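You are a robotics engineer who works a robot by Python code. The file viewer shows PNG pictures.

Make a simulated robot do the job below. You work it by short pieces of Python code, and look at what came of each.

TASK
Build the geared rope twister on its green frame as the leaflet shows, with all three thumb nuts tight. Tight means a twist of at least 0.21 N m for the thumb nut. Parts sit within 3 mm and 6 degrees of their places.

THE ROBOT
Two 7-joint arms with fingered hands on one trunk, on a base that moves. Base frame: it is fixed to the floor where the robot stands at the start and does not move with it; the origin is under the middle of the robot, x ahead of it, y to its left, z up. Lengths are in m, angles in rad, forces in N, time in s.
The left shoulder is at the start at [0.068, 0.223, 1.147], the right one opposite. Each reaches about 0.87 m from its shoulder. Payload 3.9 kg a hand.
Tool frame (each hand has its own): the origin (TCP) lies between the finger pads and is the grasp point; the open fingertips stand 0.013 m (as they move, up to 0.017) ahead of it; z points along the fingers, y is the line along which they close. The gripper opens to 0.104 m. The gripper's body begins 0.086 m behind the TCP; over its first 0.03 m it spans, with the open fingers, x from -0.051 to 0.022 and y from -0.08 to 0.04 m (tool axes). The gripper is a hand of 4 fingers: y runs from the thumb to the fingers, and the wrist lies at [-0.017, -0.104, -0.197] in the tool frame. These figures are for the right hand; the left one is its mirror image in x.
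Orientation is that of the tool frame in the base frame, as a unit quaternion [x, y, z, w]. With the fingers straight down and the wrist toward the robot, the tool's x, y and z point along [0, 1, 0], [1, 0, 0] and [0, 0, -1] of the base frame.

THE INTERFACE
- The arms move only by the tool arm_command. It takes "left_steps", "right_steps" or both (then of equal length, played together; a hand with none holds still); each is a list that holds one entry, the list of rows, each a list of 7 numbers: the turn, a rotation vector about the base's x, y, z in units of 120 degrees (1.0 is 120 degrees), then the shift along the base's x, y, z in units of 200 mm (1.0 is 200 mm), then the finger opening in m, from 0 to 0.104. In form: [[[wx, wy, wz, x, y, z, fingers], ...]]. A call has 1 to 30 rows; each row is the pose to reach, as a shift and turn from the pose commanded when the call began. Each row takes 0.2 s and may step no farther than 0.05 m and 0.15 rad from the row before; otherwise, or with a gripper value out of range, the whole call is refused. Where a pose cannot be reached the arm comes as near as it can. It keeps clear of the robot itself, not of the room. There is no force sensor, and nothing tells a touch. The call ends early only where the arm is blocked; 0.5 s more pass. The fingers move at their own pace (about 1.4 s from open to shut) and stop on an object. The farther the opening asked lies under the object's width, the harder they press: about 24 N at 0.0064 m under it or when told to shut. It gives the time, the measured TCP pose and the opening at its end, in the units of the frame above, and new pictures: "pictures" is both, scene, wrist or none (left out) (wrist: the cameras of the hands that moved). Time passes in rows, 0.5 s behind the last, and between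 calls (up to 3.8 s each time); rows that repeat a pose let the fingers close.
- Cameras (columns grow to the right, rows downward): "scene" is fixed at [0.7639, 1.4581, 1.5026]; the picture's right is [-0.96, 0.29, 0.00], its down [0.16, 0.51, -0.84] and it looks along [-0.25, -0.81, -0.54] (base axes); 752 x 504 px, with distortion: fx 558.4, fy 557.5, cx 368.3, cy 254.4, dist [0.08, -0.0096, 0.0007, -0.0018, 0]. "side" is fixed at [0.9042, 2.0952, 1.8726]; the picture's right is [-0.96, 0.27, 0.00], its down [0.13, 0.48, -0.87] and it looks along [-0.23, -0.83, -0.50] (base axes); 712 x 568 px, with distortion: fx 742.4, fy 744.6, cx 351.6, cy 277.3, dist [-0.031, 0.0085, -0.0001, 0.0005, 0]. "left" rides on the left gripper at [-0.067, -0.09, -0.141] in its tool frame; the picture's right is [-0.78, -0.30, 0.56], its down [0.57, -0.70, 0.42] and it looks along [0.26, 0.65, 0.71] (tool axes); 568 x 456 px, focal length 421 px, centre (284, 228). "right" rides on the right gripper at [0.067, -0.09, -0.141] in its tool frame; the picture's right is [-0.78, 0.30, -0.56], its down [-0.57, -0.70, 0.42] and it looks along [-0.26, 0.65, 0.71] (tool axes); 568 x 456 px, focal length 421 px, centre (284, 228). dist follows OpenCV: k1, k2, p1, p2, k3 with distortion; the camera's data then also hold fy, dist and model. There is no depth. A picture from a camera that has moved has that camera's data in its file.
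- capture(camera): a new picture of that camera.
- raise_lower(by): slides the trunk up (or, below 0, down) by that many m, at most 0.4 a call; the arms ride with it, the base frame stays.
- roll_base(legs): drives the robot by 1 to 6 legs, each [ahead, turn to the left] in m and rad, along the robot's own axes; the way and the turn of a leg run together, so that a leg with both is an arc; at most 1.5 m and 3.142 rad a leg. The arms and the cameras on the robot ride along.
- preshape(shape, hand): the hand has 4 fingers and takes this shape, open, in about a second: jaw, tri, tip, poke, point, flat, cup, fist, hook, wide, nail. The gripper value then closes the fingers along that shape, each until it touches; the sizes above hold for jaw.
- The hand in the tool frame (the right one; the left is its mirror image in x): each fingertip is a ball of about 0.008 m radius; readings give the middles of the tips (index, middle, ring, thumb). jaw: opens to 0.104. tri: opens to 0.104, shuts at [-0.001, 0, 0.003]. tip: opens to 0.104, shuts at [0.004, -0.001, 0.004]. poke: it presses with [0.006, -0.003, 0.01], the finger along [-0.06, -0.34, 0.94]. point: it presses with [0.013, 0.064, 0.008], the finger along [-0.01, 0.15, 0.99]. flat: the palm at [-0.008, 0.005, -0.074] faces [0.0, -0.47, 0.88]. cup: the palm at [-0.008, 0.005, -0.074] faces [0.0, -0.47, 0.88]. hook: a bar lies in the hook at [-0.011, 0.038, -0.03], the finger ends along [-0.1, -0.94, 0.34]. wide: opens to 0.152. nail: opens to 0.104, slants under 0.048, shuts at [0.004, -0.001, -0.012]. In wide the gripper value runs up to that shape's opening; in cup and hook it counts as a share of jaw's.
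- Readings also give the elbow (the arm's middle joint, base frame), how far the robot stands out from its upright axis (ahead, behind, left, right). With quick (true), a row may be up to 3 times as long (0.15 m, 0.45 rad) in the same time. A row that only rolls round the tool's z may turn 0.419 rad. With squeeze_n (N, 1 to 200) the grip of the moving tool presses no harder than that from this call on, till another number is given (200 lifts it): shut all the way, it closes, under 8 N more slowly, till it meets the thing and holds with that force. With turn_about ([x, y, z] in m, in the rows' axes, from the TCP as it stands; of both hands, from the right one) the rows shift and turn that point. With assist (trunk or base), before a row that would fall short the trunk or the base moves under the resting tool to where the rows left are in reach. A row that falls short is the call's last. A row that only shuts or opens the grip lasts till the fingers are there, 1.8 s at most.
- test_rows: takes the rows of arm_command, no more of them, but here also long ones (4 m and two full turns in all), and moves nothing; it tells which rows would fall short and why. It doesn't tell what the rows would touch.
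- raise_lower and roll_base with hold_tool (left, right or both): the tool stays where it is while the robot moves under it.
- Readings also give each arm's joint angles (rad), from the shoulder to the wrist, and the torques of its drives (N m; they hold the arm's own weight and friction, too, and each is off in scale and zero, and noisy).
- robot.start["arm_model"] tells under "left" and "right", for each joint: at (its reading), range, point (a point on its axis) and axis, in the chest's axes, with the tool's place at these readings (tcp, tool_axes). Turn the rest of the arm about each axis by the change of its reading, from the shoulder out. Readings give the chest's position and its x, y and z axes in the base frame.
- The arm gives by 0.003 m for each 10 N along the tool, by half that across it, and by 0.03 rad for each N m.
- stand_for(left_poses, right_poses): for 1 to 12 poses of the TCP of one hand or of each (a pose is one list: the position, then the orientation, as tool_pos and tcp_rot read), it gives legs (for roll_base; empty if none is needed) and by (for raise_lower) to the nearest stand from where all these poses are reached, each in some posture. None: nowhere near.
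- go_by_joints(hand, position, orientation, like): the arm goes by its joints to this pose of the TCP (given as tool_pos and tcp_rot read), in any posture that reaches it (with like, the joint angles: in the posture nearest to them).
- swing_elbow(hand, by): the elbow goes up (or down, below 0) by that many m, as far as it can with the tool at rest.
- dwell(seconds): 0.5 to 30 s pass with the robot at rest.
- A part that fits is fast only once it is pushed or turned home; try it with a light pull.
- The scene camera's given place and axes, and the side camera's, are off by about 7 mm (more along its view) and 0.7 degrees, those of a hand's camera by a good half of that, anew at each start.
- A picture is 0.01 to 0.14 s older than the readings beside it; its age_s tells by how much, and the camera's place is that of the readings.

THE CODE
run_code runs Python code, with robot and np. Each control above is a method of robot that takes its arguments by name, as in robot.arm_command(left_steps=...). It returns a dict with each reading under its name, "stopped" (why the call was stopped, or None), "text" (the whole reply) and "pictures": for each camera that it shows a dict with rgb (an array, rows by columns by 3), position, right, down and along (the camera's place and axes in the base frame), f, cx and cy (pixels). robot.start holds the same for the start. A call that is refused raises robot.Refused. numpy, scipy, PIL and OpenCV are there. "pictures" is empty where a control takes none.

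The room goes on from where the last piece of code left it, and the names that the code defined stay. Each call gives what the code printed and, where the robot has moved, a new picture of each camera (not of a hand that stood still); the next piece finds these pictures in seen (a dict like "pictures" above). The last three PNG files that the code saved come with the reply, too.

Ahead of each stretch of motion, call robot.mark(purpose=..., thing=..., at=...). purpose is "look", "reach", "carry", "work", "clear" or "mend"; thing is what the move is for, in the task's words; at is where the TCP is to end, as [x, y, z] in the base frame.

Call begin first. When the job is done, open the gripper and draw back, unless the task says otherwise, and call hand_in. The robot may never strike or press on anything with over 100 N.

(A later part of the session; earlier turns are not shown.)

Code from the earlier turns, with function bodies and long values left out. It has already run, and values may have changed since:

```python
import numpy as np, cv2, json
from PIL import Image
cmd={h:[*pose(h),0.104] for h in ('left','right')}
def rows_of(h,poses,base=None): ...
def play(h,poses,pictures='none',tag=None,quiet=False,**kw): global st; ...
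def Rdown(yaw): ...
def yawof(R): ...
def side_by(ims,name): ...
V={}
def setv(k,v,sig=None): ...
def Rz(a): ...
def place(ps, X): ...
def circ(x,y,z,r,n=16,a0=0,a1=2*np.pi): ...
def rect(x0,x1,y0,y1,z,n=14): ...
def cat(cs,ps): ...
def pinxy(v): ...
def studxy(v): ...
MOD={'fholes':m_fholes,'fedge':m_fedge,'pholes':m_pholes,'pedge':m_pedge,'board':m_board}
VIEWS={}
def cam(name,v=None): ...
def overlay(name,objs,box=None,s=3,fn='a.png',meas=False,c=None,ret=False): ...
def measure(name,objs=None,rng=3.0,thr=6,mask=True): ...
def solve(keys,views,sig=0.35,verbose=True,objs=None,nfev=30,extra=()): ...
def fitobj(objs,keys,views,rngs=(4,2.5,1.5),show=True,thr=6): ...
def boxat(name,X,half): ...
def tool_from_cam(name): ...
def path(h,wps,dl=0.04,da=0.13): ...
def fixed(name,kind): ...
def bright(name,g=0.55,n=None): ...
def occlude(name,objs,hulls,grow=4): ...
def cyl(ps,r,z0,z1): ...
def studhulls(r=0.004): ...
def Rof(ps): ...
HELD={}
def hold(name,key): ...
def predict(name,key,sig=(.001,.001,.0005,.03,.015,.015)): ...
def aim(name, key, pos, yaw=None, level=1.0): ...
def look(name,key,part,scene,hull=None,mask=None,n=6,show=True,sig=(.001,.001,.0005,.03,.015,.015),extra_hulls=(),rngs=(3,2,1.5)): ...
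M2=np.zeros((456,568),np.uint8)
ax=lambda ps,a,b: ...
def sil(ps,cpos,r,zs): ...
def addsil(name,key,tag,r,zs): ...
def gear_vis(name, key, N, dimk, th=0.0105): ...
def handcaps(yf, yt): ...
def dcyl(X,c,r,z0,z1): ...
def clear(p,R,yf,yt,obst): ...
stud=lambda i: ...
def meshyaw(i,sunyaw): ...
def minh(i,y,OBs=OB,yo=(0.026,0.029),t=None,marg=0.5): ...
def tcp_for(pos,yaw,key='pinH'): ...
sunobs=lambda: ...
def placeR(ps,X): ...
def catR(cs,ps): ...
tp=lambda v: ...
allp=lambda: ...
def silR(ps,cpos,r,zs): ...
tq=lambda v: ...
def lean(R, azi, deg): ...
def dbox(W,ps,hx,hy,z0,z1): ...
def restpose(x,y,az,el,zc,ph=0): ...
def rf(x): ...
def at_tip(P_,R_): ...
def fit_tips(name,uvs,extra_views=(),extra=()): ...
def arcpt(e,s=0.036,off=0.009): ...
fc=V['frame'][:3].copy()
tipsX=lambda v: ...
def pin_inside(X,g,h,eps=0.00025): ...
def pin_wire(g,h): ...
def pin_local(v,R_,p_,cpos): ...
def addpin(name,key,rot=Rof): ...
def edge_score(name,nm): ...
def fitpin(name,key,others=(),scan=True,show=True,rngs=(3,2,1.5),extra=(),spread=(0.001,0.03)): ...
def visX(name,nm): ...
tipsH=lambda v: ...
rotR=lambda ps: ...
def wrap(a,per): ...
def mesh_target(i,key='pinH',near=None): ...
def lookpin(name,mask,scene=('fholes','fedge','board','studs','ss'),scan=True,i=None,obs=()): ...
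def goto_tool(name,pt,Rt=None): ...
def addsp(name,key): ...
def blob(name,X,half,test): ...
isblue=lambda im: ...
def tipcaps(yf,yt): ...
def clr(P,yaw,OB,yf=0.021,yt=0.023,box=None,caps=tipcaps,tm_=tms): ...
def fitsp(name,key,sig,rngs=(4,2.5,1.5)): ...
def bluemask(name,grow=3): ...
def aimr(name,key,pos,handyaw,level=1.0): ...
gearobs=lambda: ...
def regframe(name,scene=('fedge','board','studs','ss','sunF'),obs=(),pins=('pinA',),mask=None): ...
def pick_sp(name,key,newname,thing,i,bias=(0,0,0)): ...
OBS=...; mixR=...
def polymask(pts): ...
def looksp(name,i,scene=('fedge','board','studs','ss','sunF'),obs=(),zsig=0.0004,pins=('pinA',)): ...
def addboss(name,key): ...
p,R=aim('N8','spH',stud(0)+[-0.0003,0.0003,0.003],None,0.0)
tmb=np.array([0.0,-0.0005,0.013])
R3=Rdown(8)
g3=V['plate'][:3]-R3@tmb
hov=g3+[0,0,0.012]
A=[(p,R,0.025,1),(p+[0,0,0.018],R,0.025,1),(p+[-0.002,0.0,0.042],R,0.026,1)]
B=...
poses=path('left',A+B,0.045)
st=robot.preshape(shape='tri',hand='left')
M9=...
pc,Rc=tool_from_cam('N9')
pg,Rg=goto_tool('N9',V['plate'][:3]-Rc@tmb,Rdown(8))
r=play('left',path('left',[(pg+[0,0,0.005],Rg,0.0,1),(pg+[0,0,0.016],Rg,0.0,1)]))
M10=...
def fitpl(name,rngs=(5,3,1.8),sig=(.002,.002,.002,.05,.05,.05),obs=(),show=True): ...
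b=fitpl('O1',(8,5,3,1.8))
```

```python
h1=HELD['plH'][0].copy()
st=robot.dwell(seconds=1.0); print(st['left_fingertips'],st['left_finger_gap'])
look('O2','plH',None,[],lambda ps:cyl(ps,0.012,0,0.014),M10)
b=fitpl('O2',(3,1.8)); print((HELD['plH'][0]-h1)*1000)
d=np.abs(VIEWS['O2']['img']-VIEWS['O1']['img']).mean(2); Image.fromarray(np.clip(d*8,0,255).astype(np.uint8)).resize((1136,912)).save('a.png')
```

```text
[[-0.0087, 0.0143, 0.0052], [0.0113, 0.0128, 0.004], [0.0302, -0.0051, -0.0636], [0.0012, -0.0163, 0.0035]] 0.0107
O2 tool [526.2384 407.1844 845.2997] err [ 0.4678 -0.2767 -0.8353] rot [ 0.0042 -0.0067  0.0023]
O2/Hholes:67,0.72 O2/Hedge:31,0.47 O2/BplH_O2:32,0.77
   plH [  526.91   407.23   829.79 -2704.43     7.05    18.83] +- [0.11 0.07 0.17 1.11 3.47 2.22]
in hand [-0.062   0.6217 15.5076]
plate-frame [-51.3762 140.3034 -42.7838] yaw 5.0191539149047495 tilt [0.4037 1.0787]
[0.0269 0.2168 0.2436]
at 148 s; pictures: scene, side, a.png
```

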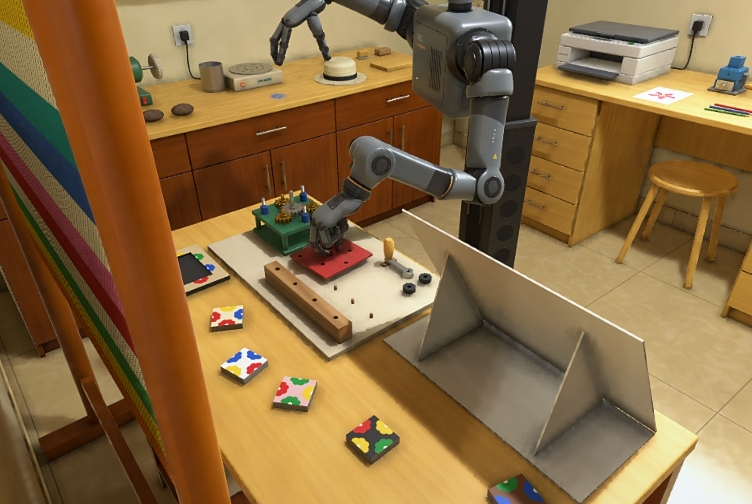

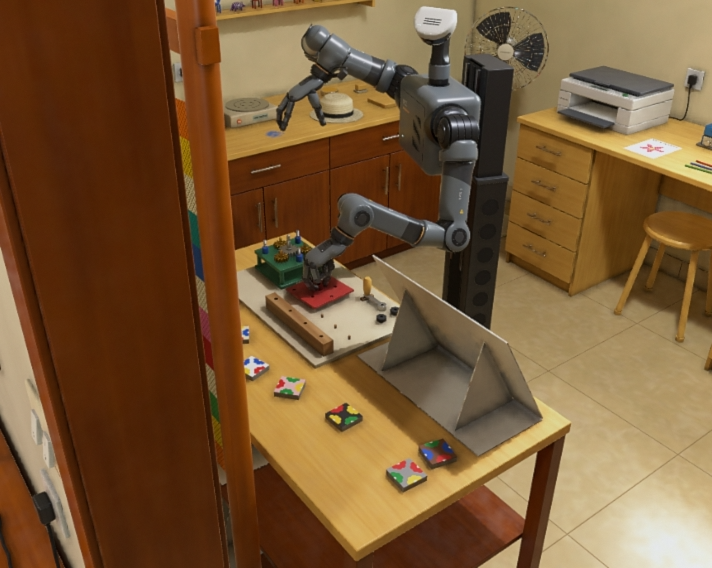

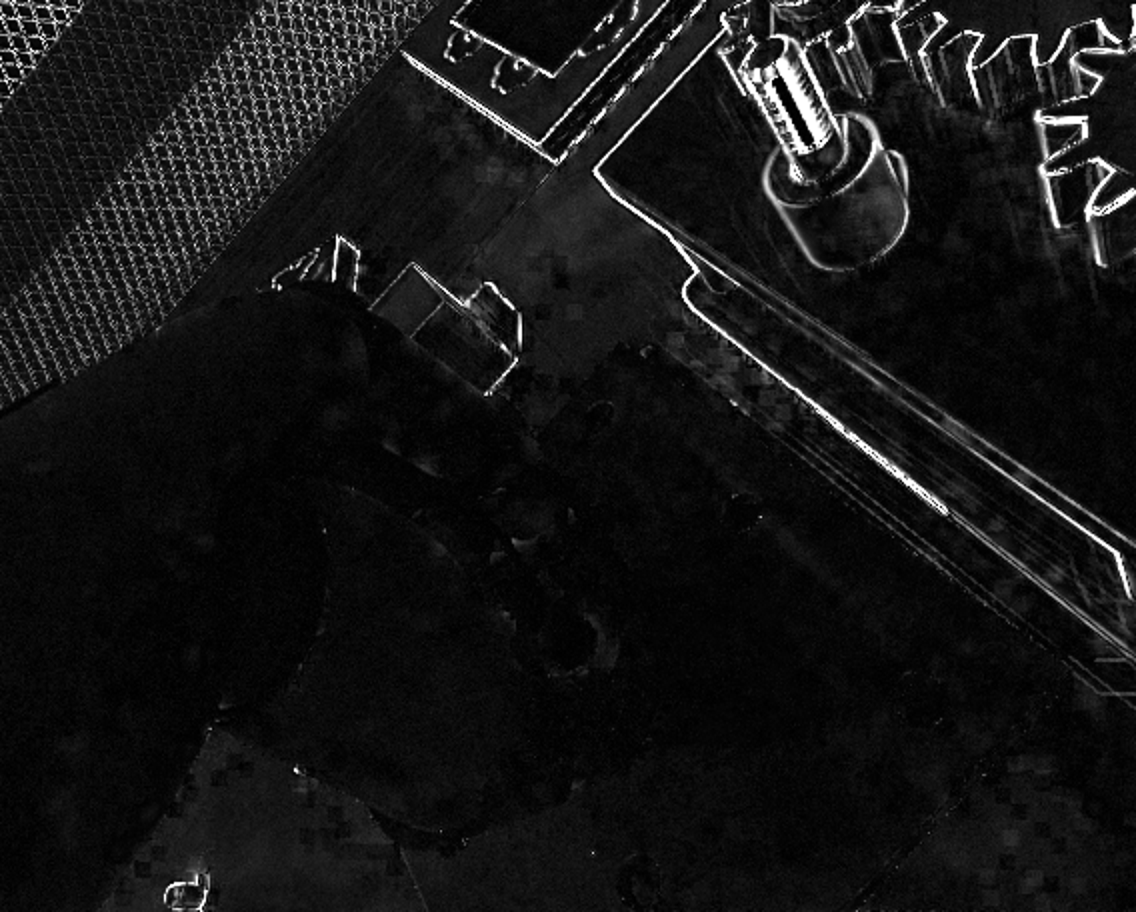

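```python
print(V['pdim'],V['fdim'],V['sxy'])
setv('hd',[0.0046,0.0044,0.0685,0.0685,0.0599,0.0678,0.045],[.0005,.0005,.001,.001,.001,.001,.0002])
SXY=[(0.054,0.04),(-0.054,0.04),(0,-0.054)]
pxy=lambda d:[(0,d),(d*np.cos(np.pi/6),-d/2),(-d*np.cos(np.pi/6),-d/2)]
def mh(key): return lambda v: cat([circ(x,y,0,v['hd'][0],24) for x,y in SXY]+[circ(x,y,0,v['hd'][1],24) for x,y in pxy(v['hd'][6])],v[key])
def me(key): return lambda v: cat(rect(-v['hd'][2],v['hd'][3],-v['hd'][5],v['hd'][4],0,20),v[key])
MOD['Hholes']=mh('plH'); MOD['Hedge']=me('plH')
VIEWS['O2']['use']={}; occlude('O2',['Hholes','Hedge'],[cyl(V['plH'],0.012,0,0.0145)],2)
for rg in (3,2,1.5):
    measure('O2',['Hholes','Hedge','BplH_O2'],rng=rg,thr=1.5); solve(['plH','hd','bodim'],['O2'],objs=['Hholes','Hedge','BplH_O2'],verbose=rg==1.5)
hold('O2','plH')
ims=[overlay('O2',['Hholes','Hedge'],boxat('O2',place(V['plH'],[(x,y,0)])[0],20),9,ret=True,c=bright('O2',0.6),meas=True) for x,y in SXY[:2]+pxy(0.045)[:2]]
side_by(ims,'a.png')
overlay('O2',['Hholes','Hedge'],(420,280,560,456),6,'b.png',c=bright('O2',0.7),meas=True)
```

```text
[0.0685 0.0599 0.0678 0.0542 0.04   0.0543 0.0046 0.0044] [0.072  0.045  0.0053 0.0044] [0.054 0.04  0.054]
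O2/Hholes:97,0.19 O2/Hedge:34,0.23 O2/BplH_O2:28,0.51
   plH [  526.53   407.16   830.31 -2705.46     5.44    16.37] +- [0.11 0.09 0.19 0.85 3.58 1.89]
   hd [ 4.66  4.73 67.62 67.86 59.89 67.49 44.97] +- [0.04 0.05 0.28 0.09 0.1  0.26 0.08]
   bodim [11.92  5.75 14.26] +- [0.11 0.1  0.16]
in hand [-0.0874  0.2427 14.9942]
at 148 s; pictures: a.png, b.png
```

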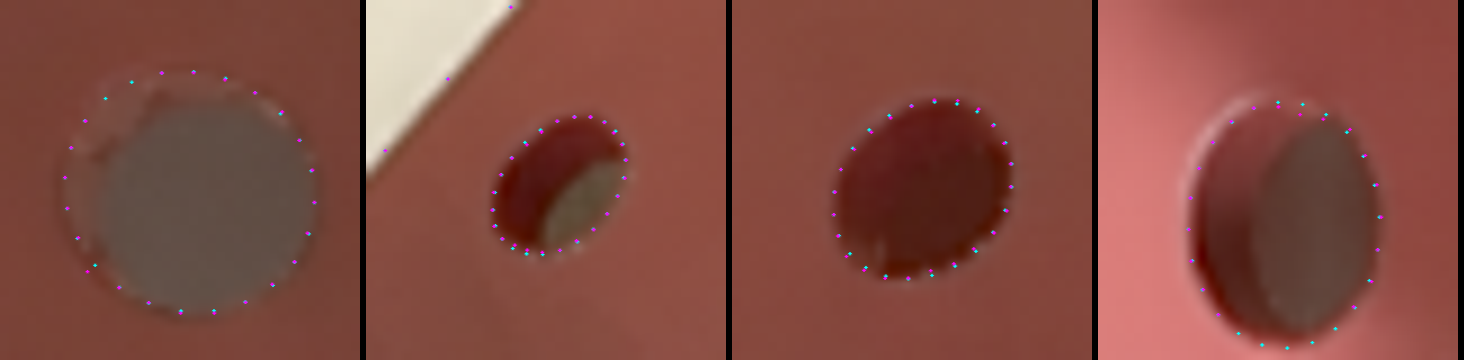

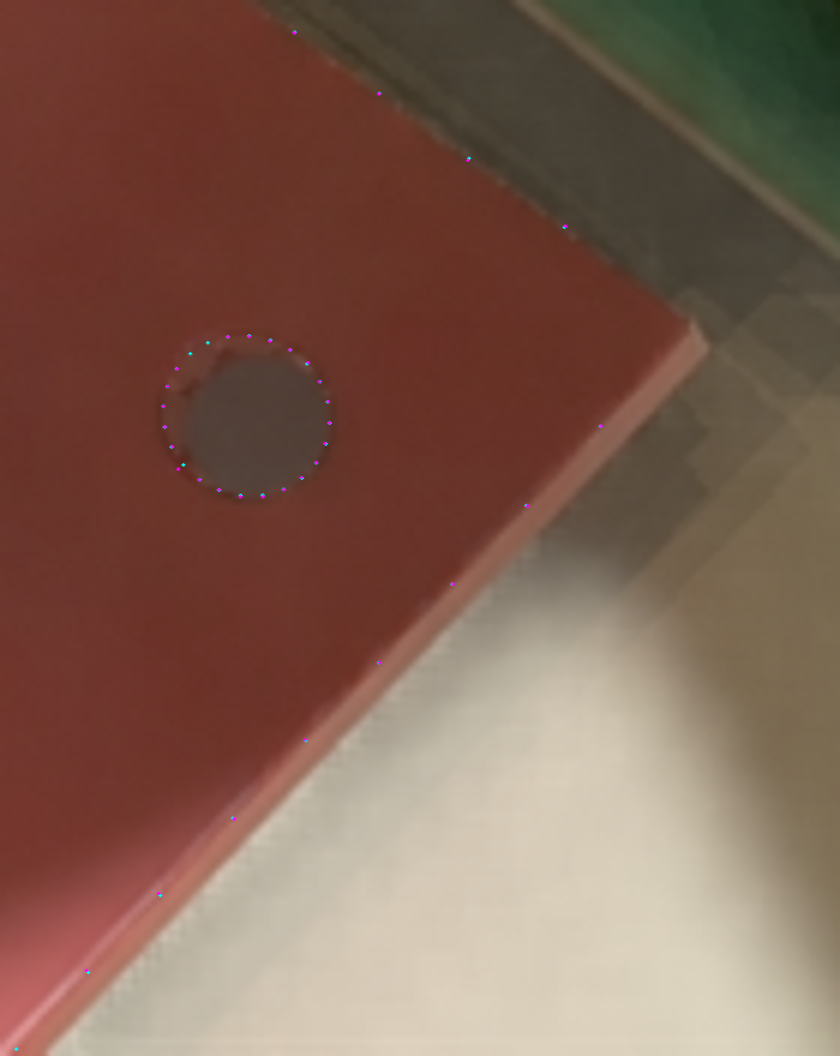

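```python
ph,Rh=aim('O2','plH',fc+[0,0,0.056+0.005+0.005],V['frame'][3],1.0)
p,R,_=cmd['left']; print(ph,yawof(Rh))
poses=path('left',[(p+[-0.001,0.001,0.02],R,0.0,1),(p+[-0.001,0.001,0.055],mixR(R,Rh,0.3),0.0,1),(p+[0.001,-0.004,0.088],mixR(R,Rh,0.6),0.0,1),(p+[0.008,-0.022,0.108],mixR(R,Rh,0.9),0.0,1),(np.r_[p[:2]+[0.019,-0.05],ph[2]+0.005],Rh,0.0,1),(ph+[-0.011,0.03,0.005],Rh,0.0,2),(ph+[-0.003,0.009,0.003],Rh,0.0,1),(ph,Rh,0.0,1),(ph,Rh,0.0,1)])
print(robot.test_rows(left_steps=rows_of('left',poses))['text'][:60])
r=play('left',poses); print(r['left_fingertips'])
plhull=lambda ps: place(ps,[(x,y,z) for x in (-0.068,0.068) for y in (-0.068,0.06) for z in (0,-0.005)])
def lookpl(name,scene=('fedge','board'),zs=0.0005):
    look(name,'plH',None,[],plhull,M10)
    occlude(name,list(scene),[plhull(V['plH'])]+studhulls()+sunobs()+gearobs(),3)
    fitobj(list(scene),['d_'+name],[name],(4,2.5,1.5),True,thr=3)
    p,R=tool_from_cam(name); print('tool err',(p-cmd['left'][0])*1000)
    predict(name,'plH'); b=fitpl(name,(3,1.8),(.001,.001,zs,.02,.02,.02)); return b
b=lookpl('O3')
overlay('O3',['Hholes','Hedge',b,visX('O3','fedge'),visX('O3','board')],None,2.3,'a.png',c=bright('O3',0.7))
fixed('S20','S'); fixed('D16','D')
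side_by([overlay(n,['Hholes','Hedge','studs'],boxat(n,fc+[0,0,0.03],48),8,ret=True,c=bright(n,0.8)) for n in ['S20','D16']],'b.png')
```

```text
[0.5773 0.2674 0.9544] 2.9710306200663963
every row is in reach
left fingertips at the last pose, as n
t=149.6 left pos [0.5791 0.2681 0.9549] err [1.8138 0.7353 0.5006] rot err [-0.0003 -0.0068  0.0034] gap 0.0108 stopped None
   q [ 0.358  0.311 -0.035  2.044  0.211 -1.712  0.302] tau [13.53  2.84  3.45  7.09 -0.9   1.05  0.08] chest [0.0004, 0.0006, 1.1672]
[[-0.0087, 0.0143, 0.0052], [0.0109, 0.0116, 0.0042], [0.0297, -0.0037, -0.0641], [-0.0017, -0.0155, 0.0021]]
O3 tool [578.2326 268.915  954.1103] err [ 0.9464  1.5503 -0.2891] rot [ 0.0008 -0.0027  0.0003]
O3/fedge:21,0.38 O3/board:34,0.21
   d_O3 [ 0.29 -0.72  0.67  0.58 -0.01  1.55] +- [0.44 0.37 0.28 0.94 1.05 1.43]
tool err [ 1.7175  1.1307 -0.6737]
O3/Hholes:27,0.81 O3/Hedge:14,1.37 O3/BplH_O3:30,0.90
   plH [  579.83   267.75   938.83 -2790.81    -3.35   -12.81] +- [0.16 0.13 0.23 2.23 4.82 5.77]
in hand [-0.639   0.5799 14.9087]
plate-frame [ 1.5494  0.8199 66.2558] yaw 0.0702171481384194 tilt [-0.1918 -0.7338]
at 150 s; pictures: scene, left, side, a.png, b.png
```

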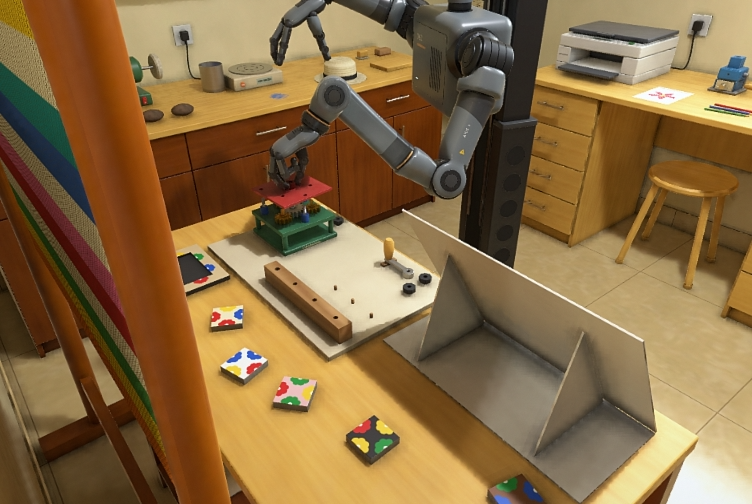

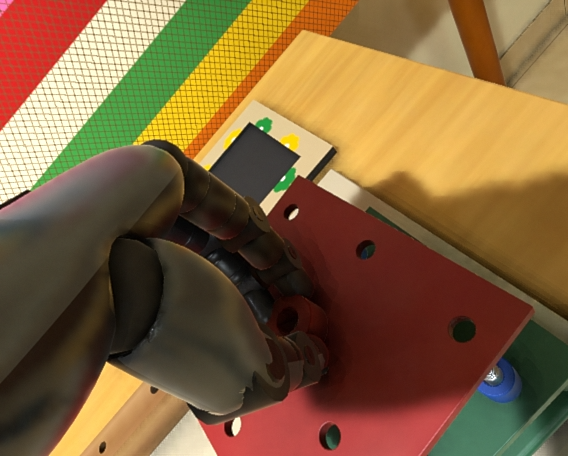

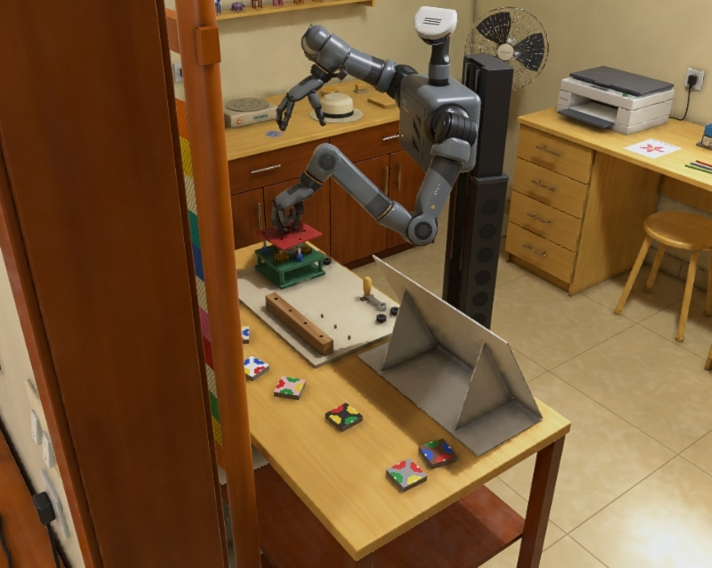

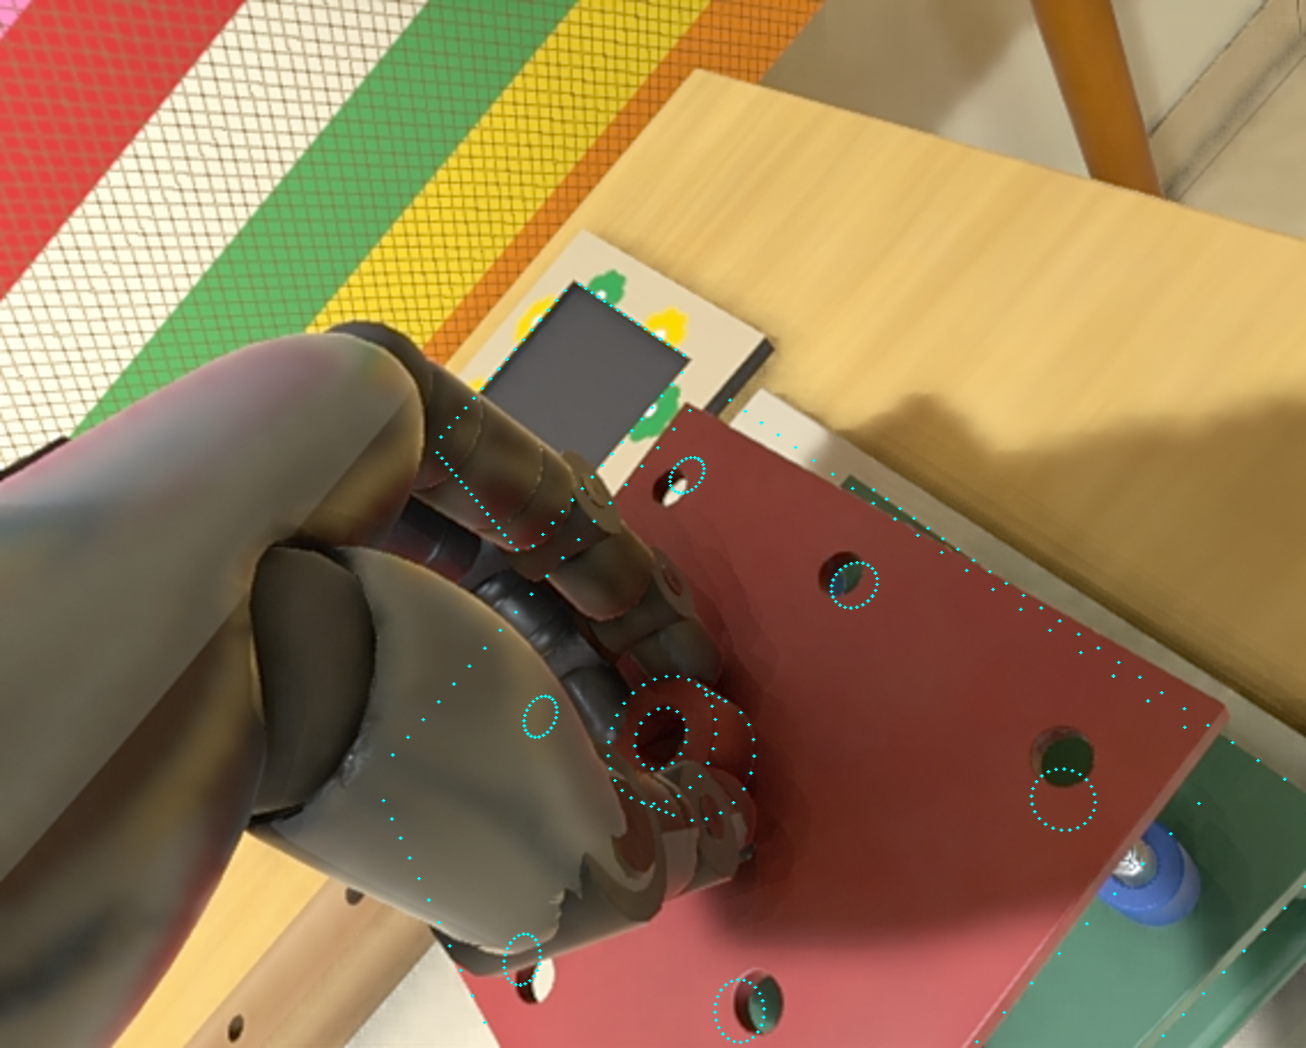

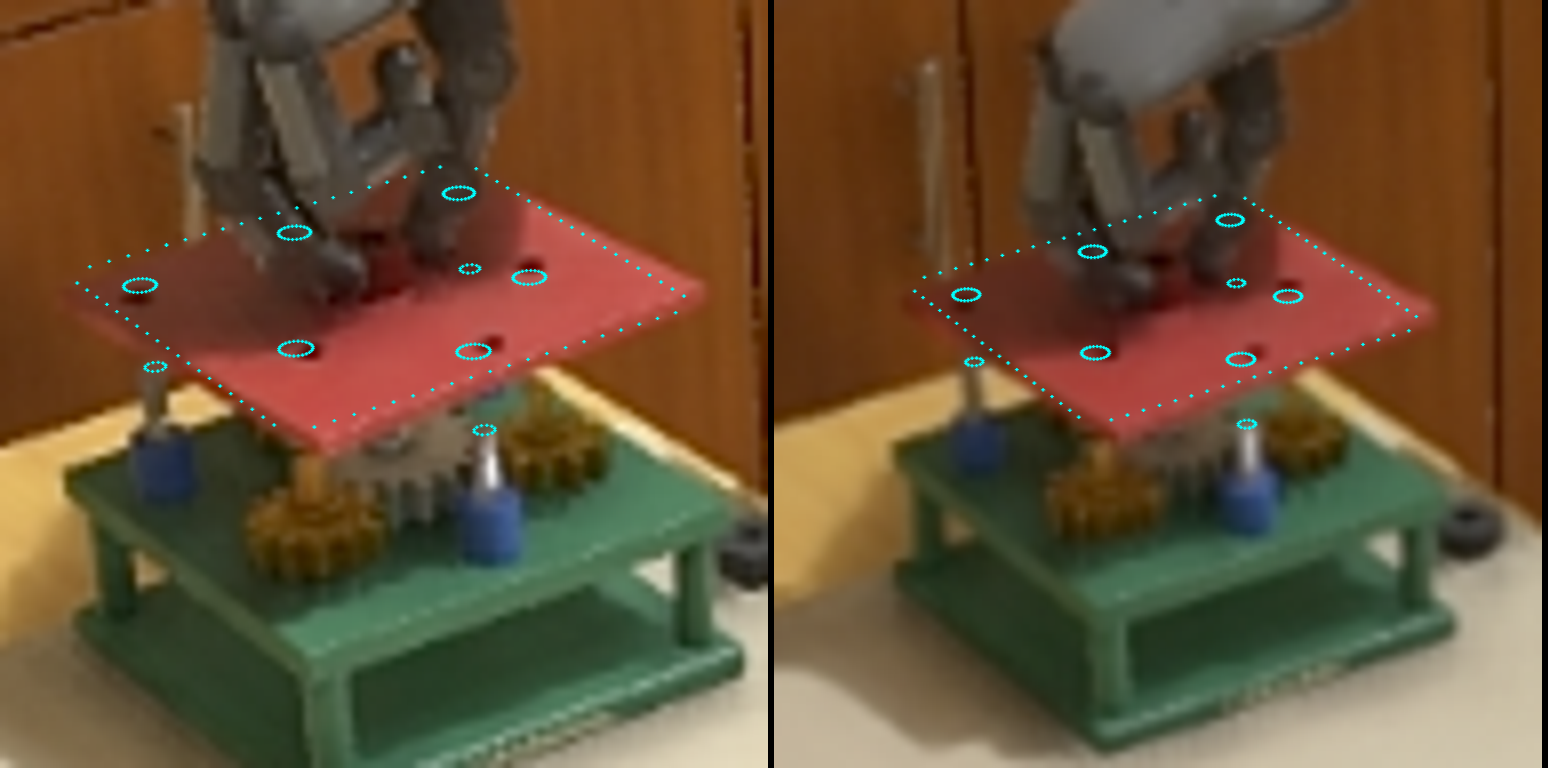

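```python
def scanpl(name,span=10):
    v0=V['plH'].copy(); best=[]
    VIEWS[name]['mask']=M10; VIEWS[name].setdefault('use',{})['Hholes']=np.ones(len(MOD['Hholes'](V)[0]),bool)
    for a in np.arange(-span,span+.1,0.5):
        V['plH']=v0.copy(); V['plH'][3]+=np.radians(a); best.append((edge_score(name,'Hholes'),a))
    a=max(best)[1]; V['plH']=v0.copy(); V['plH'][3]+=np.radians(a); print('scan',a)
predict('O3','plH'); scanpl('O3'); b=fitpl('O3',(6,4,2.5,1.5),(.002,.002,.001,.05,.03,.03))
occlude('O3',['fedge','board'],[plhull(V['plH'])]+studhulls()+sunobs()+gearobs(),3)
setv('spN',np.r_[stud(0),0],[.0004,.0004,.0002,1e-5]); nmN=addsp('O3','spN'); occlude('O3',[nmN],[plhull(V['plH'])]+studhulls()[:1],2)
pr=V['plH'].copy(); hold('O3','plH')
fitobj(['fedge','board'],['d_O3'],['O3'],(3,2,1.5),True,thr=3); predict('O3','plH'); b=fitpl('O3',(2.5,1.5),(.002,.002,.001,.05,.03,.03))
overlay('O3',['Hholes','Hedge',b,visX('O3','fedge'),visX('O3','board'),visX('O3',nmN)],(190,110,568,456),3.2,'a.png',c=bright('O3',0.7),meas=True)
side_by([overlay(n,['Hholes','Hedge','studs'],boxat(n,fc+[0,0,0.03],48),8,ret=True,c=bright(n,0.8)) for n in ['S20','D16']],'b.png')
```

```text
scan 5.0
O3/Hholes:110,0.29 O3/Hedge:35,0.49 O3/BplH_O3:29,0.52
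   plH [  579.84   267.58   938.64 -2700.47   -15.57     9.25] +- [0.07 0.05 0.11 0.9  2.39 1.65]
in hand [-0.8098  0.5777 15.1015]
plate-frame [ 1.5591  0.6474 66.0647] yaw 5.246097678342129 tilt [-0.8919  0.53  ]
in hand [-0.8098  0.5777 15.1015]
O3/fedge:12,0.23 O3/board:34,0.18
   d_O3 [ 0.23 -0.63  0.68  0.47 -0.08  1.58] +- [0.45 0.37 0.28 0.94 1.05 1.43]
O3/Hholes:110,0.28 O3/Hedge:35,0.48 O3/BplH_O3:29,0.52
   plH [  579.81   267.66   938.63 -2700.54   -15.81     9.3 ] +- [0.07 0.05 0.11 0.9  2.39 1.66]
in hand [-0.8104  0.5754 15.1007]
plate-frame [ 1.5289  0.727  66.0541] yaw 5.242284066012466 tilt [-0.9056  0.5331]
at 150 s; pictures: a.png, b.png
```

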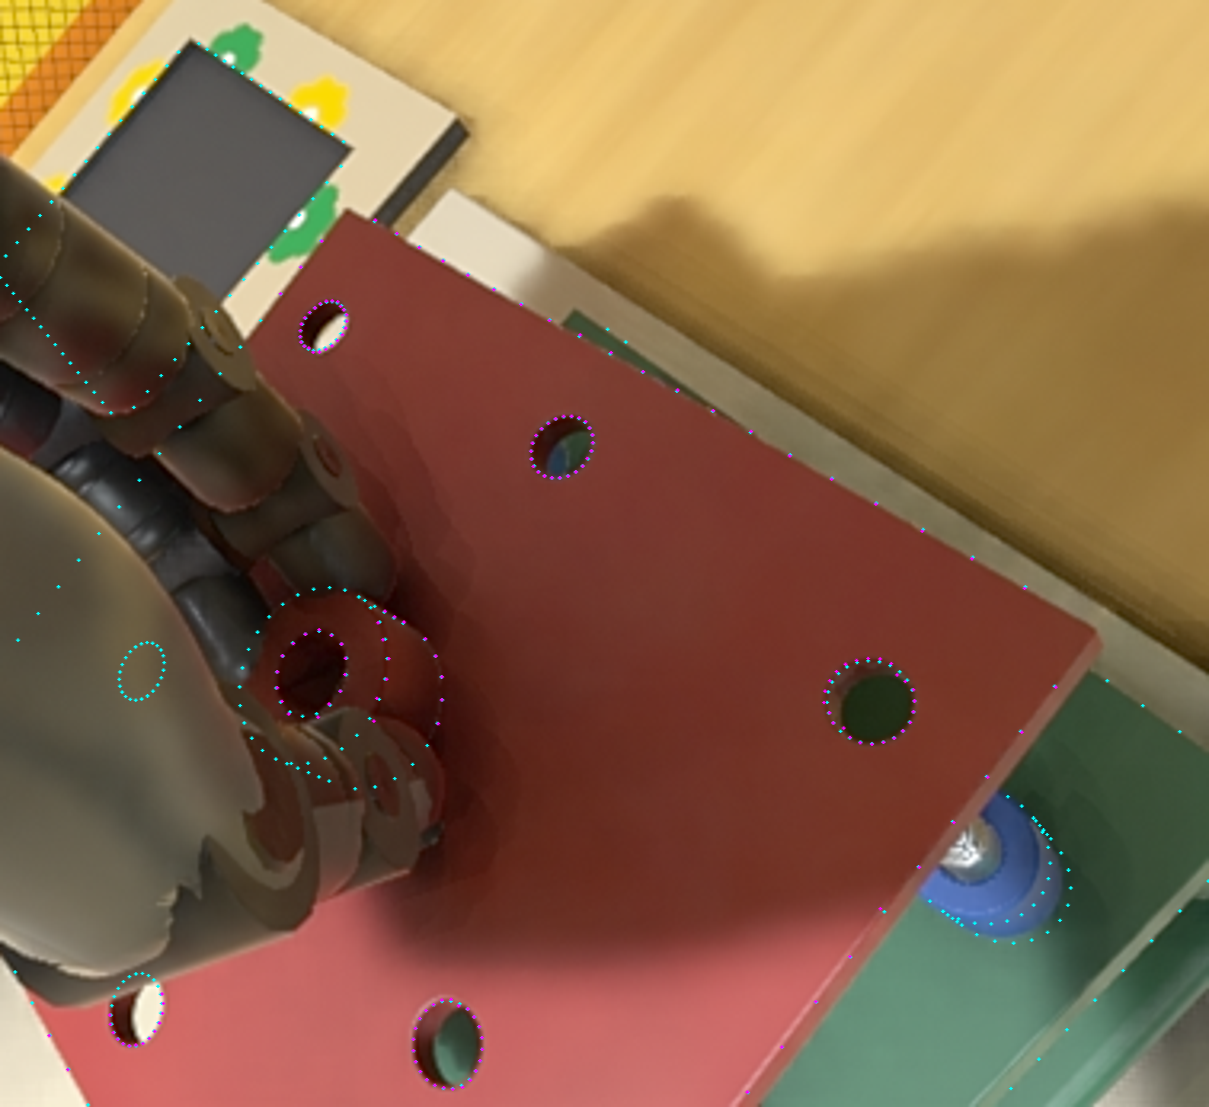

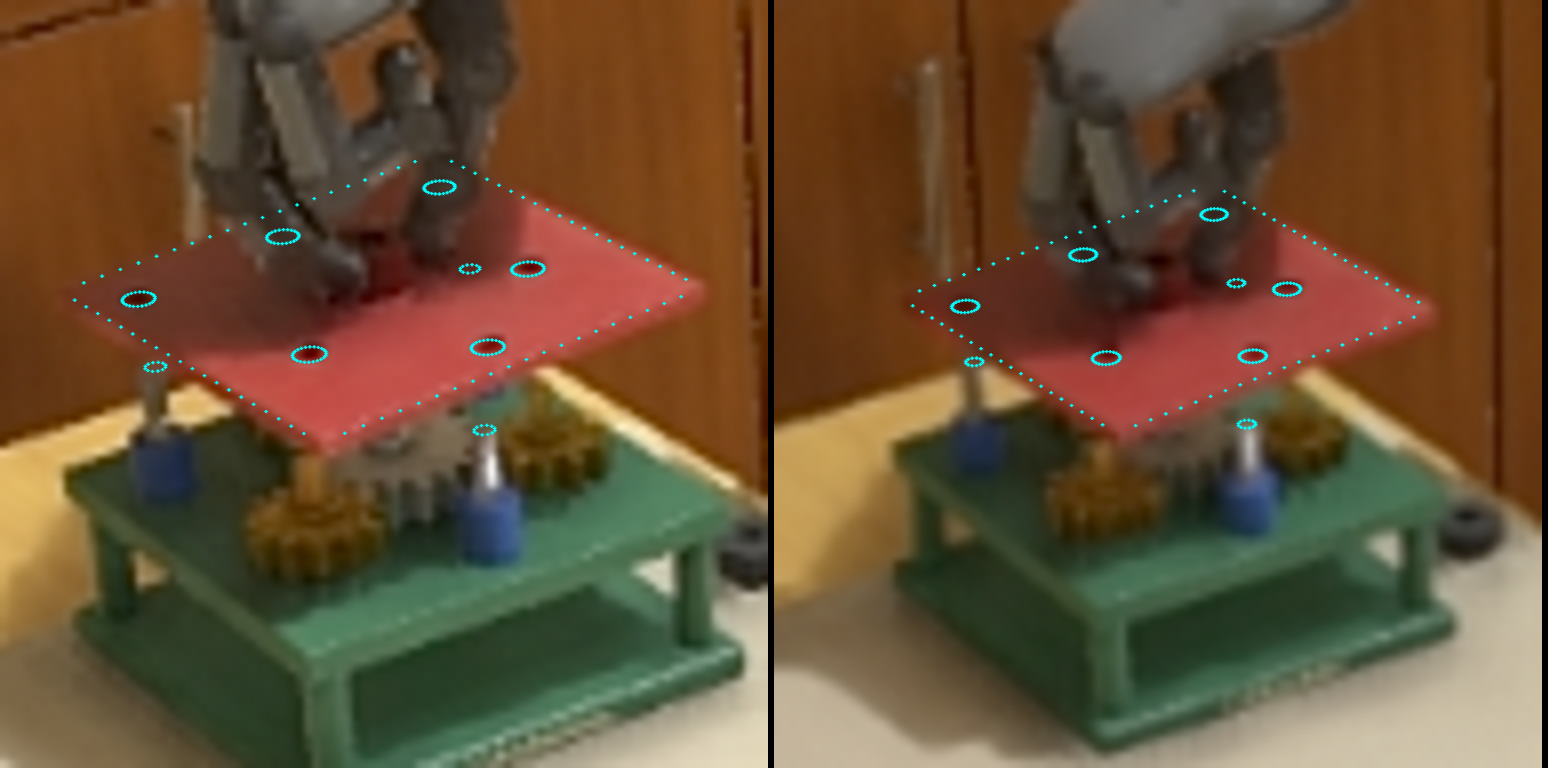

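```python
def lookpl(name,scene=('fedge','board'),zs=0.0007,show=True):
    look(name,'plH',None,[],plhull,M10)
    scanpl(name,6); b=fitpl(name,(4,2.5),(.002,.002,zs,.03,.02,.02),show=False)
    occlude(name,list(scene),[plhull(V['plH'])]+studhulls()+sunobs()+gearobs(),3)
    fitobj(list(scene),['d_'+name],[name],(4,2.5,1.5),True,thr=3)
    p,R=tool_from_cam(name); print('tool err',(p-cmd['left'][0])*1000)
    predict(name,'plH'); b=fitpl(name,(2.5,1.5),(.001,.001,zs,.02,.02,.02)); return b
p1,R1=aim('O3','plH',fc+[0.0003,-0.0002,0.056+0.005+0.0015],V['frame'][3],1.0)
r=play('left',path('left',[(p1,R1,0.0,2)])); print(r['left_fingertips'])
b=lookpl('O4')
overlay('O4',['Hholes','Hedge',b,visX('O4','fedge'),visX('O4','board')],(190,110,568,456),3.2,'a.png',c=bright('O4',0.7),meas=True)
```

```text
t=150.3 left pos [0.5764 0.2666 0.95  ] err [ 0.4168  0.3142 -0.8495] rot err [-0.0024 -0.0067  0.0002] gap 0.0106 stopped None
   q [ 0.337  0.323 -0.03   2.059  0.265 -1.682  0.225] tau [13.98  3.64  4.21  7.25 -0.74  1.04 -0.01] chest [0.0004, 0.0007, 1.1672]
[[-0.0087, 0.0143, 0.0052], [0.0109, 0.0116, 0.0042], [0.0297, -0.0037, -0.0641], [-0.0017, -0.0155, 0.0021]]
O4 tool [576.065  267.1329 949.5457] err [ 0.0818  0.8471 -1.3038] rot [-0.0017 -0.008   0.0021]
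scan -1.5
in hand [-0.6058  0.43   15.1302]
plate-frame [-1.3651 -0.3734 61.8544] yaw -1.2218468374623594 tilt [ 0.1526 -0.3506]
O4/fedge:12,0.19 O4/board:26,0.07
   d_O4 [ 0.63 -0.12 -0.87 -0.05 -0.3   1.21] +- [0.45 0.38 0.31 0.96 1.08 1.48]
tool err [-0.6492  0.0068 -1.0579]
O4/Hholes:106,0.35 O4/Hedge:34,0.30 O4/BplH_O4:29,0.52
   plH [  576.19   265.71   934.67 -2812.65     1.7     -6.3 ] +- [0.07 0.05 0.11 0.91 2.23 1.72]
in hand [-0.6026  0.4313 15.1346]
plate-frame [-2.092  -1.2255 62.0967] yaw -1.1811879025294012 tilt [ 0.0976 -0.361 ]
at 150 s; pictures: scene, left, side, a.png
```

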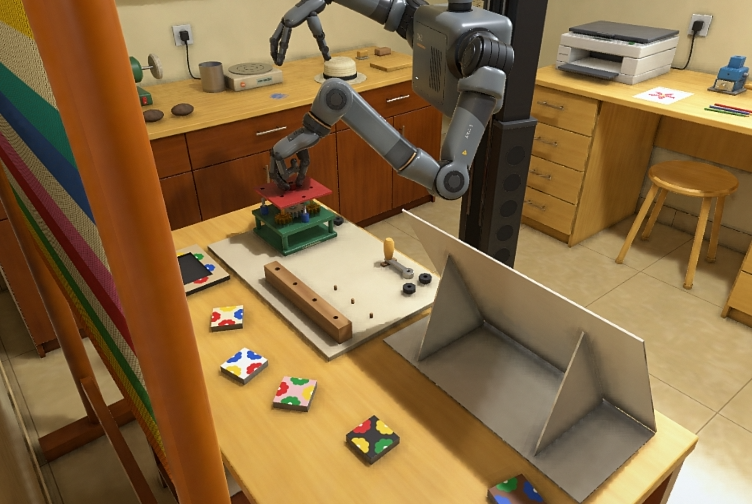

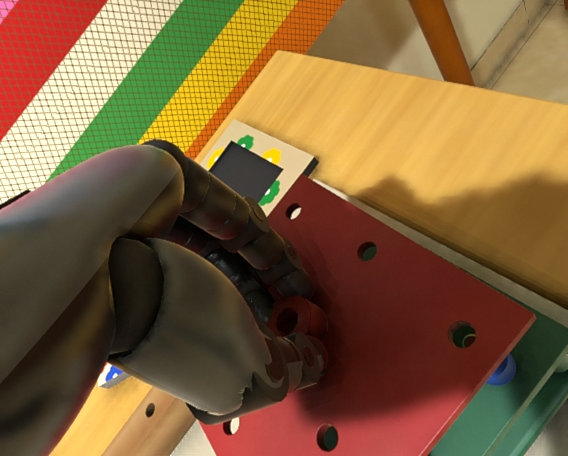

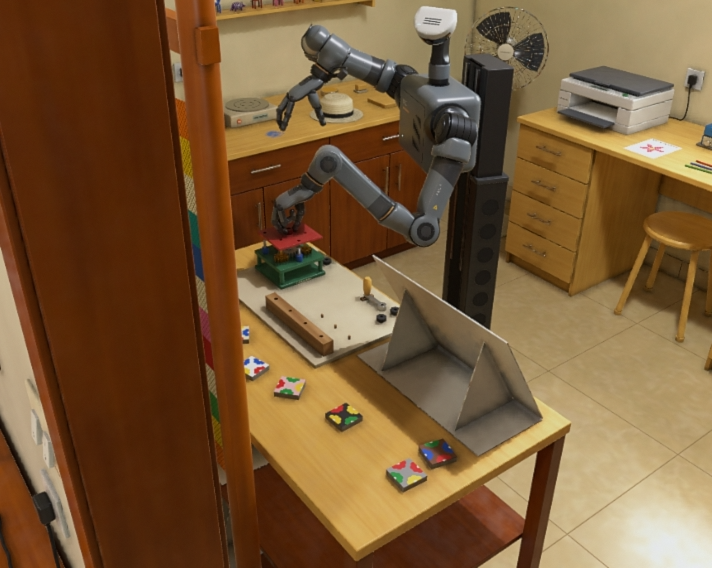

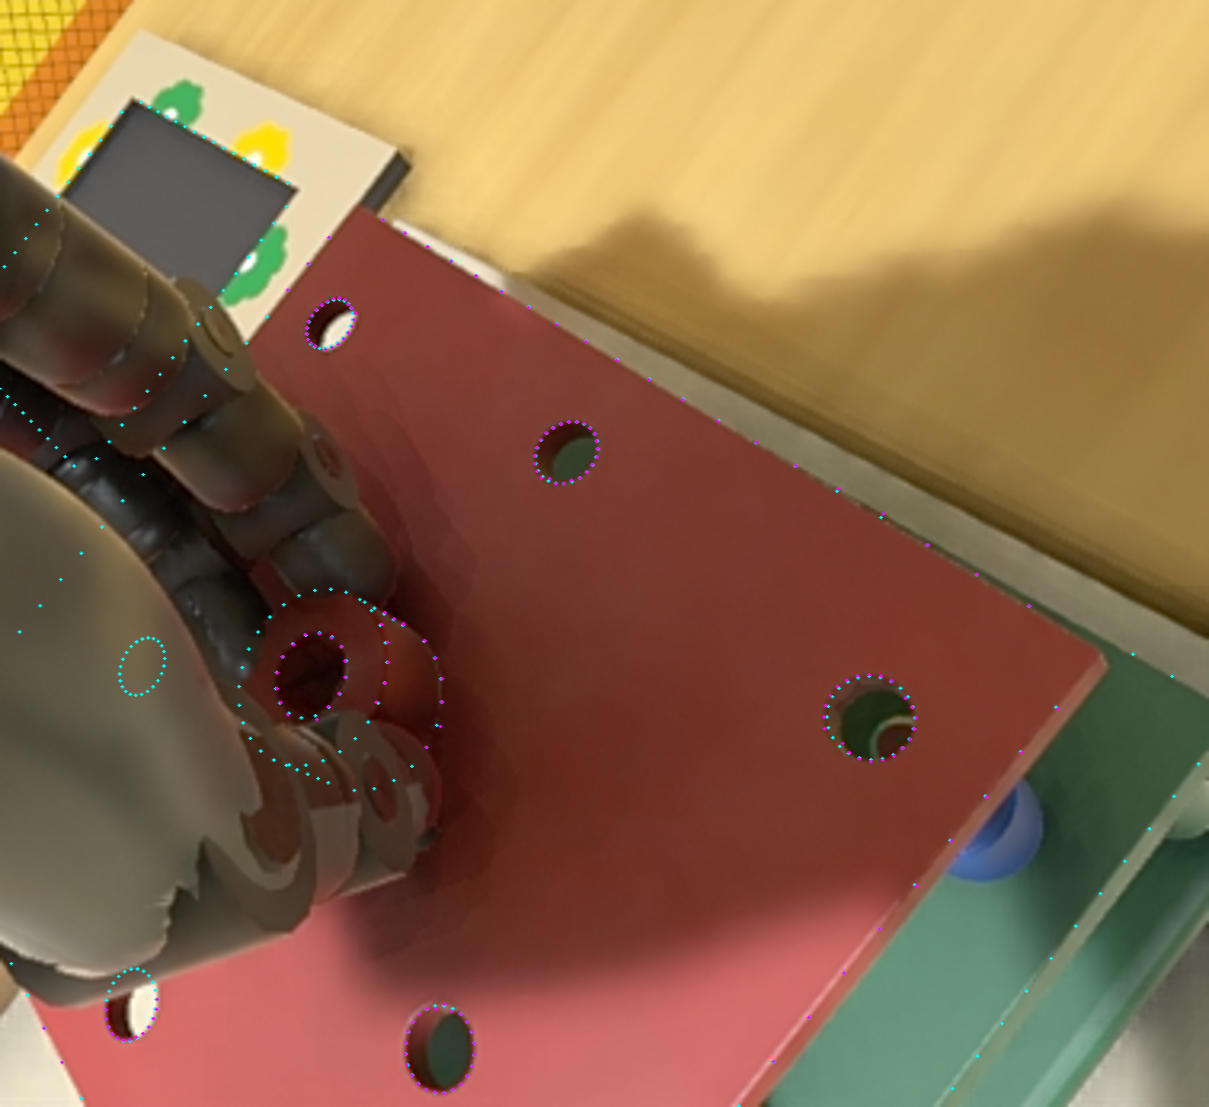

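```python
def through(name,X,marg=0.0003):
    # points seen through a hole of the held plate (or above it)
    c=cam(name)['position']; Rp=Rof(V['plH']); Xl=(X-V['plH'][:3])@Rp; cl=(c-V['plH'][:3])@Rp; ok=np.zeros(len(X),bool)
    for hx,hy in SXY+pxy(0.045):
        o=np.ones(len(X),bool)
        for z in (0,-0.005):
            t=(z-Xl[:,2])/(cl[2]-Xl[:,2]); P=Xl+(cl-Xl)*t[:,None]; o&=(np.hypot(P[:,0]-hx,P[:,1]-hy)<0.0047-marg)|(t<0)
        ok|=o
    return ok
MOD['studtop']=lambda v: cat([circ(x,y,v['stud'][0],v['stud'][1],32) for x,y in SXY],v['frame'])
MOD['pintop']=lambda v: cat([circ(0,0,v['gd2'][5],v['gd2'][6],24)],v['pinA'])
def lookpl(name,scene=('fedge','board'),zs=0.0007,new=True):
    if new: look(name,'plH',None,[],plhull,M10); scanpl(name,6); b=fitpl(name,(4,2.5),(.002,.002,zs,.03,.02,.02),show=False)
    occlude(name,list(scene),[plhull(V['plH'])]+studhulls()+sunobs()+gearobs(),3)
    for rg in (4,2.5,1.5):
        VIEWS[name]['use']['studtop']=through(name,MOD['studtop'](V)[0],0.0005)
        fitobj(list(scene)+['studtop'],['d_'+name],[name],(rg,),rg==1.5,thr=3); predict(name,'plH')
    p,R=tool_from_cam(name); print('tool err',(p-cmd['left'][0])*1000)
    b=fitpl(name,(2.5,1.5),(.001,.001,zs,.02,.02,.02))
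    print('hole-stud',[((place(V['plH'],[(x,y,-0.005)])[0]-stud(i))*1000).round(1).tolist() for i,(x,y) in enumerate(SXY)])
    return b
b=lookpl('O4',new=False)
overlay('O4',['Hholes',visX('O4','studtop')],(430,305,500,375),12,'a.png',c=bright('O4',0.6),meas=True)
```

```text
O4/fedge:12,0.12 O4/board:26,0.09 O4/studtop:13,0.42
   d_O4 [ 0.55  0.37 -0.78 -0.9  -0.26  0.17] +- [0.32 0.3  0.27 0.83 0.9  1.57]
tool err [-0.7442  0.3315 -1.2212]
O4/Hholes:106,0.35 O4/Hedge:34,0.30 O4/BplH_O4:29,0.52
   plH [  576.1    266.04   934.51 -2813.84     2.16    -6.73] +- [0.07 0.05 0.11 0.91 2.23 1.71]
in hand [-0.6025  0.4311 15.1344]
plate-frame [-2.1816 -0.8948 61.9337] yaw -1.249300483119314 tilt [ 0.1238 -0.3853]
hole-stud [[-3.4, -0.1, 56.6], [-2.6, -2.3, 57.3], [-1.0, -0.5, 56.9]]
at 150 s; pictures: a.png
```

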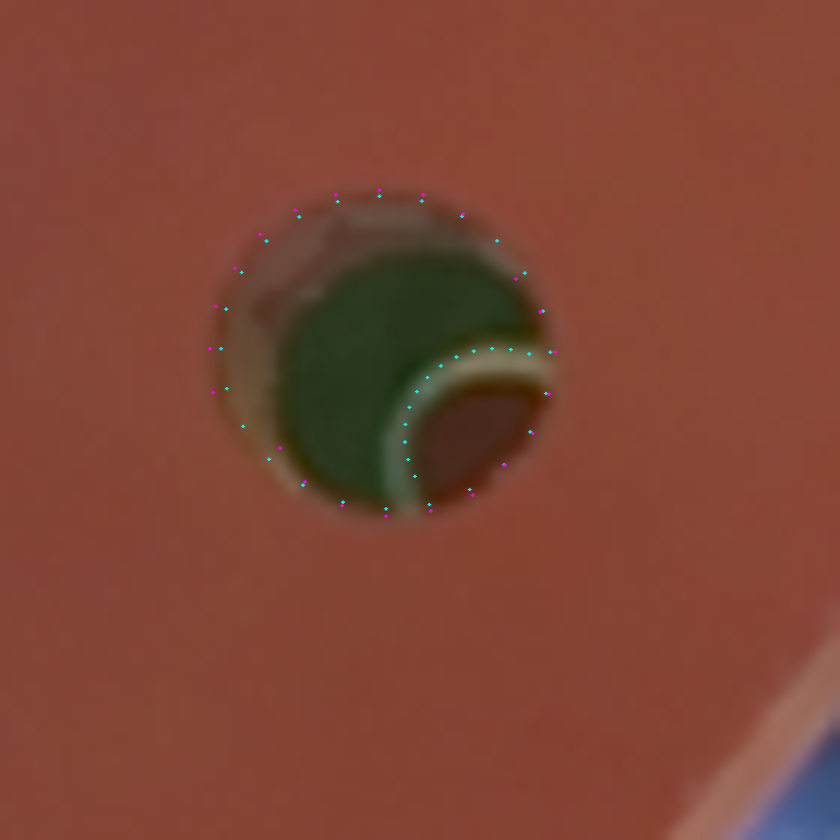

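```python
p,R,_=cmd['left']
p1=p+[0.0019,0.0008,0]; R1=Rz(np.radians(1.0))@R
r=play('left',path('left',[(p1,R1,0.0,1),(p1,R1,0.0,1)]))
MOD['studtop']=lambda v: cat([circ(x,y,v['stud'][0],v['stud'][1],32) for x,y in SXY],v['frame'])
def lookpl(name,scene=('fedge','board'),zs=0.0007,new=True,top=False):
    if new: look(name,'plH',None,[],plhull,M10); scanpl(name,4); b=fitpl(name,(4,2.5),(.002,.002,zs,.03,.02,.02),show=False)
    occlude(name,list(scene),[plhull(V['plH'])]+studhulls()+sunobs()+gearobs(),3)
    for rg in (4,2.5,1.5):
        VIEWS[name]['use']['studtop']=through(name,MOD['studtop'](V)[0],0.0005)
        fitobj(list(scene)+(['studtop'] if top and rg<2 else []),['d_'+name],[name],(rg,),rg==1.5,thr=3); predict(name,'plH')
    p,R=tool_from_cam(name); print('tool err',(p-cmd['left'][0])*1000)
    b=fitpl(name,(2.5,1.5),(.001,.001,zs,.02,.02,.02))
    print('hole-stud',[((place(V['plH'],[(x,y,-0.005)])[0]-stud(i))*1000).round(1).tolist() for i,(x,y) in enumerate(SXY)])
    ims=[overlay(name,['Hholes',visX(name,'studtop')],boxat(name,place(V['plH'],[(x,y,0)])[0],22),11,ret=True,c=bright(name,0.6)) for x,y in SXY[:2]+pxy(0.045)[:1]]
    side_by(ims,'a.png'); return b
b=lookpl('O5')
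```

```text
t=150.9 left pos [0.5772 0.2664 0.9504] err [-0.6832 -0.6858 -0.4495] rot err [ 0.0004  0.0017 -0.0002] gap 0.0106 stopped None
   q [ 0.347  0.323 -0.031  2.047  0.258 -1.691  0.237] tau [14.16  3.78  3.8   6.87 -0.91  0.92  0.08] chest [0.0005, 0.0007, 1.1672]
O5 tool [578.3254 266.0301 949.9316] err [ 0.4422 -1.0557 -0.9179] rot [-0.0017  0.0026 -0.0017]
scan 0.0
in hand [-0.6758  0.3675 14.9927]
plate-frame [ 0.6769 -1.5357 62.3682] yaw -0.419962322737628 tilt [0.0151 0.3313]
O5/fedge:11,0.15 O5/board:27,0.08
   d_O5 [-0.24  0.88 -1.04  0.06  2.63 -0.96] +- [0.45 0.38 0.3  0.96 1.08 1.48]
tool err [-0.6351 -0.2184 -0.1576]
O5/Hholes:107,0.34 O5/Hedge:32,0.51 O5/BplH_O5:30,0.48
   plH [  577.92   266.28   935.68 -2798.91     3.2      4.24] +- [0.07 0.05 0.12 0.93 2.29 1.79]
in hand [-0.6648  0.3853 15.0151]
plate-frame [-0.3625 -0.6507 63.1059] yaw -0.3937970747385591 tilt [0.1832 0.2428]
hole-stud [[-0.8, -0.4, 58.1], [-0.5, -1.1, 57.8], [-0.0, -0.5, 58.3]]
at 151 s; pictures: scene, side, a.png
```

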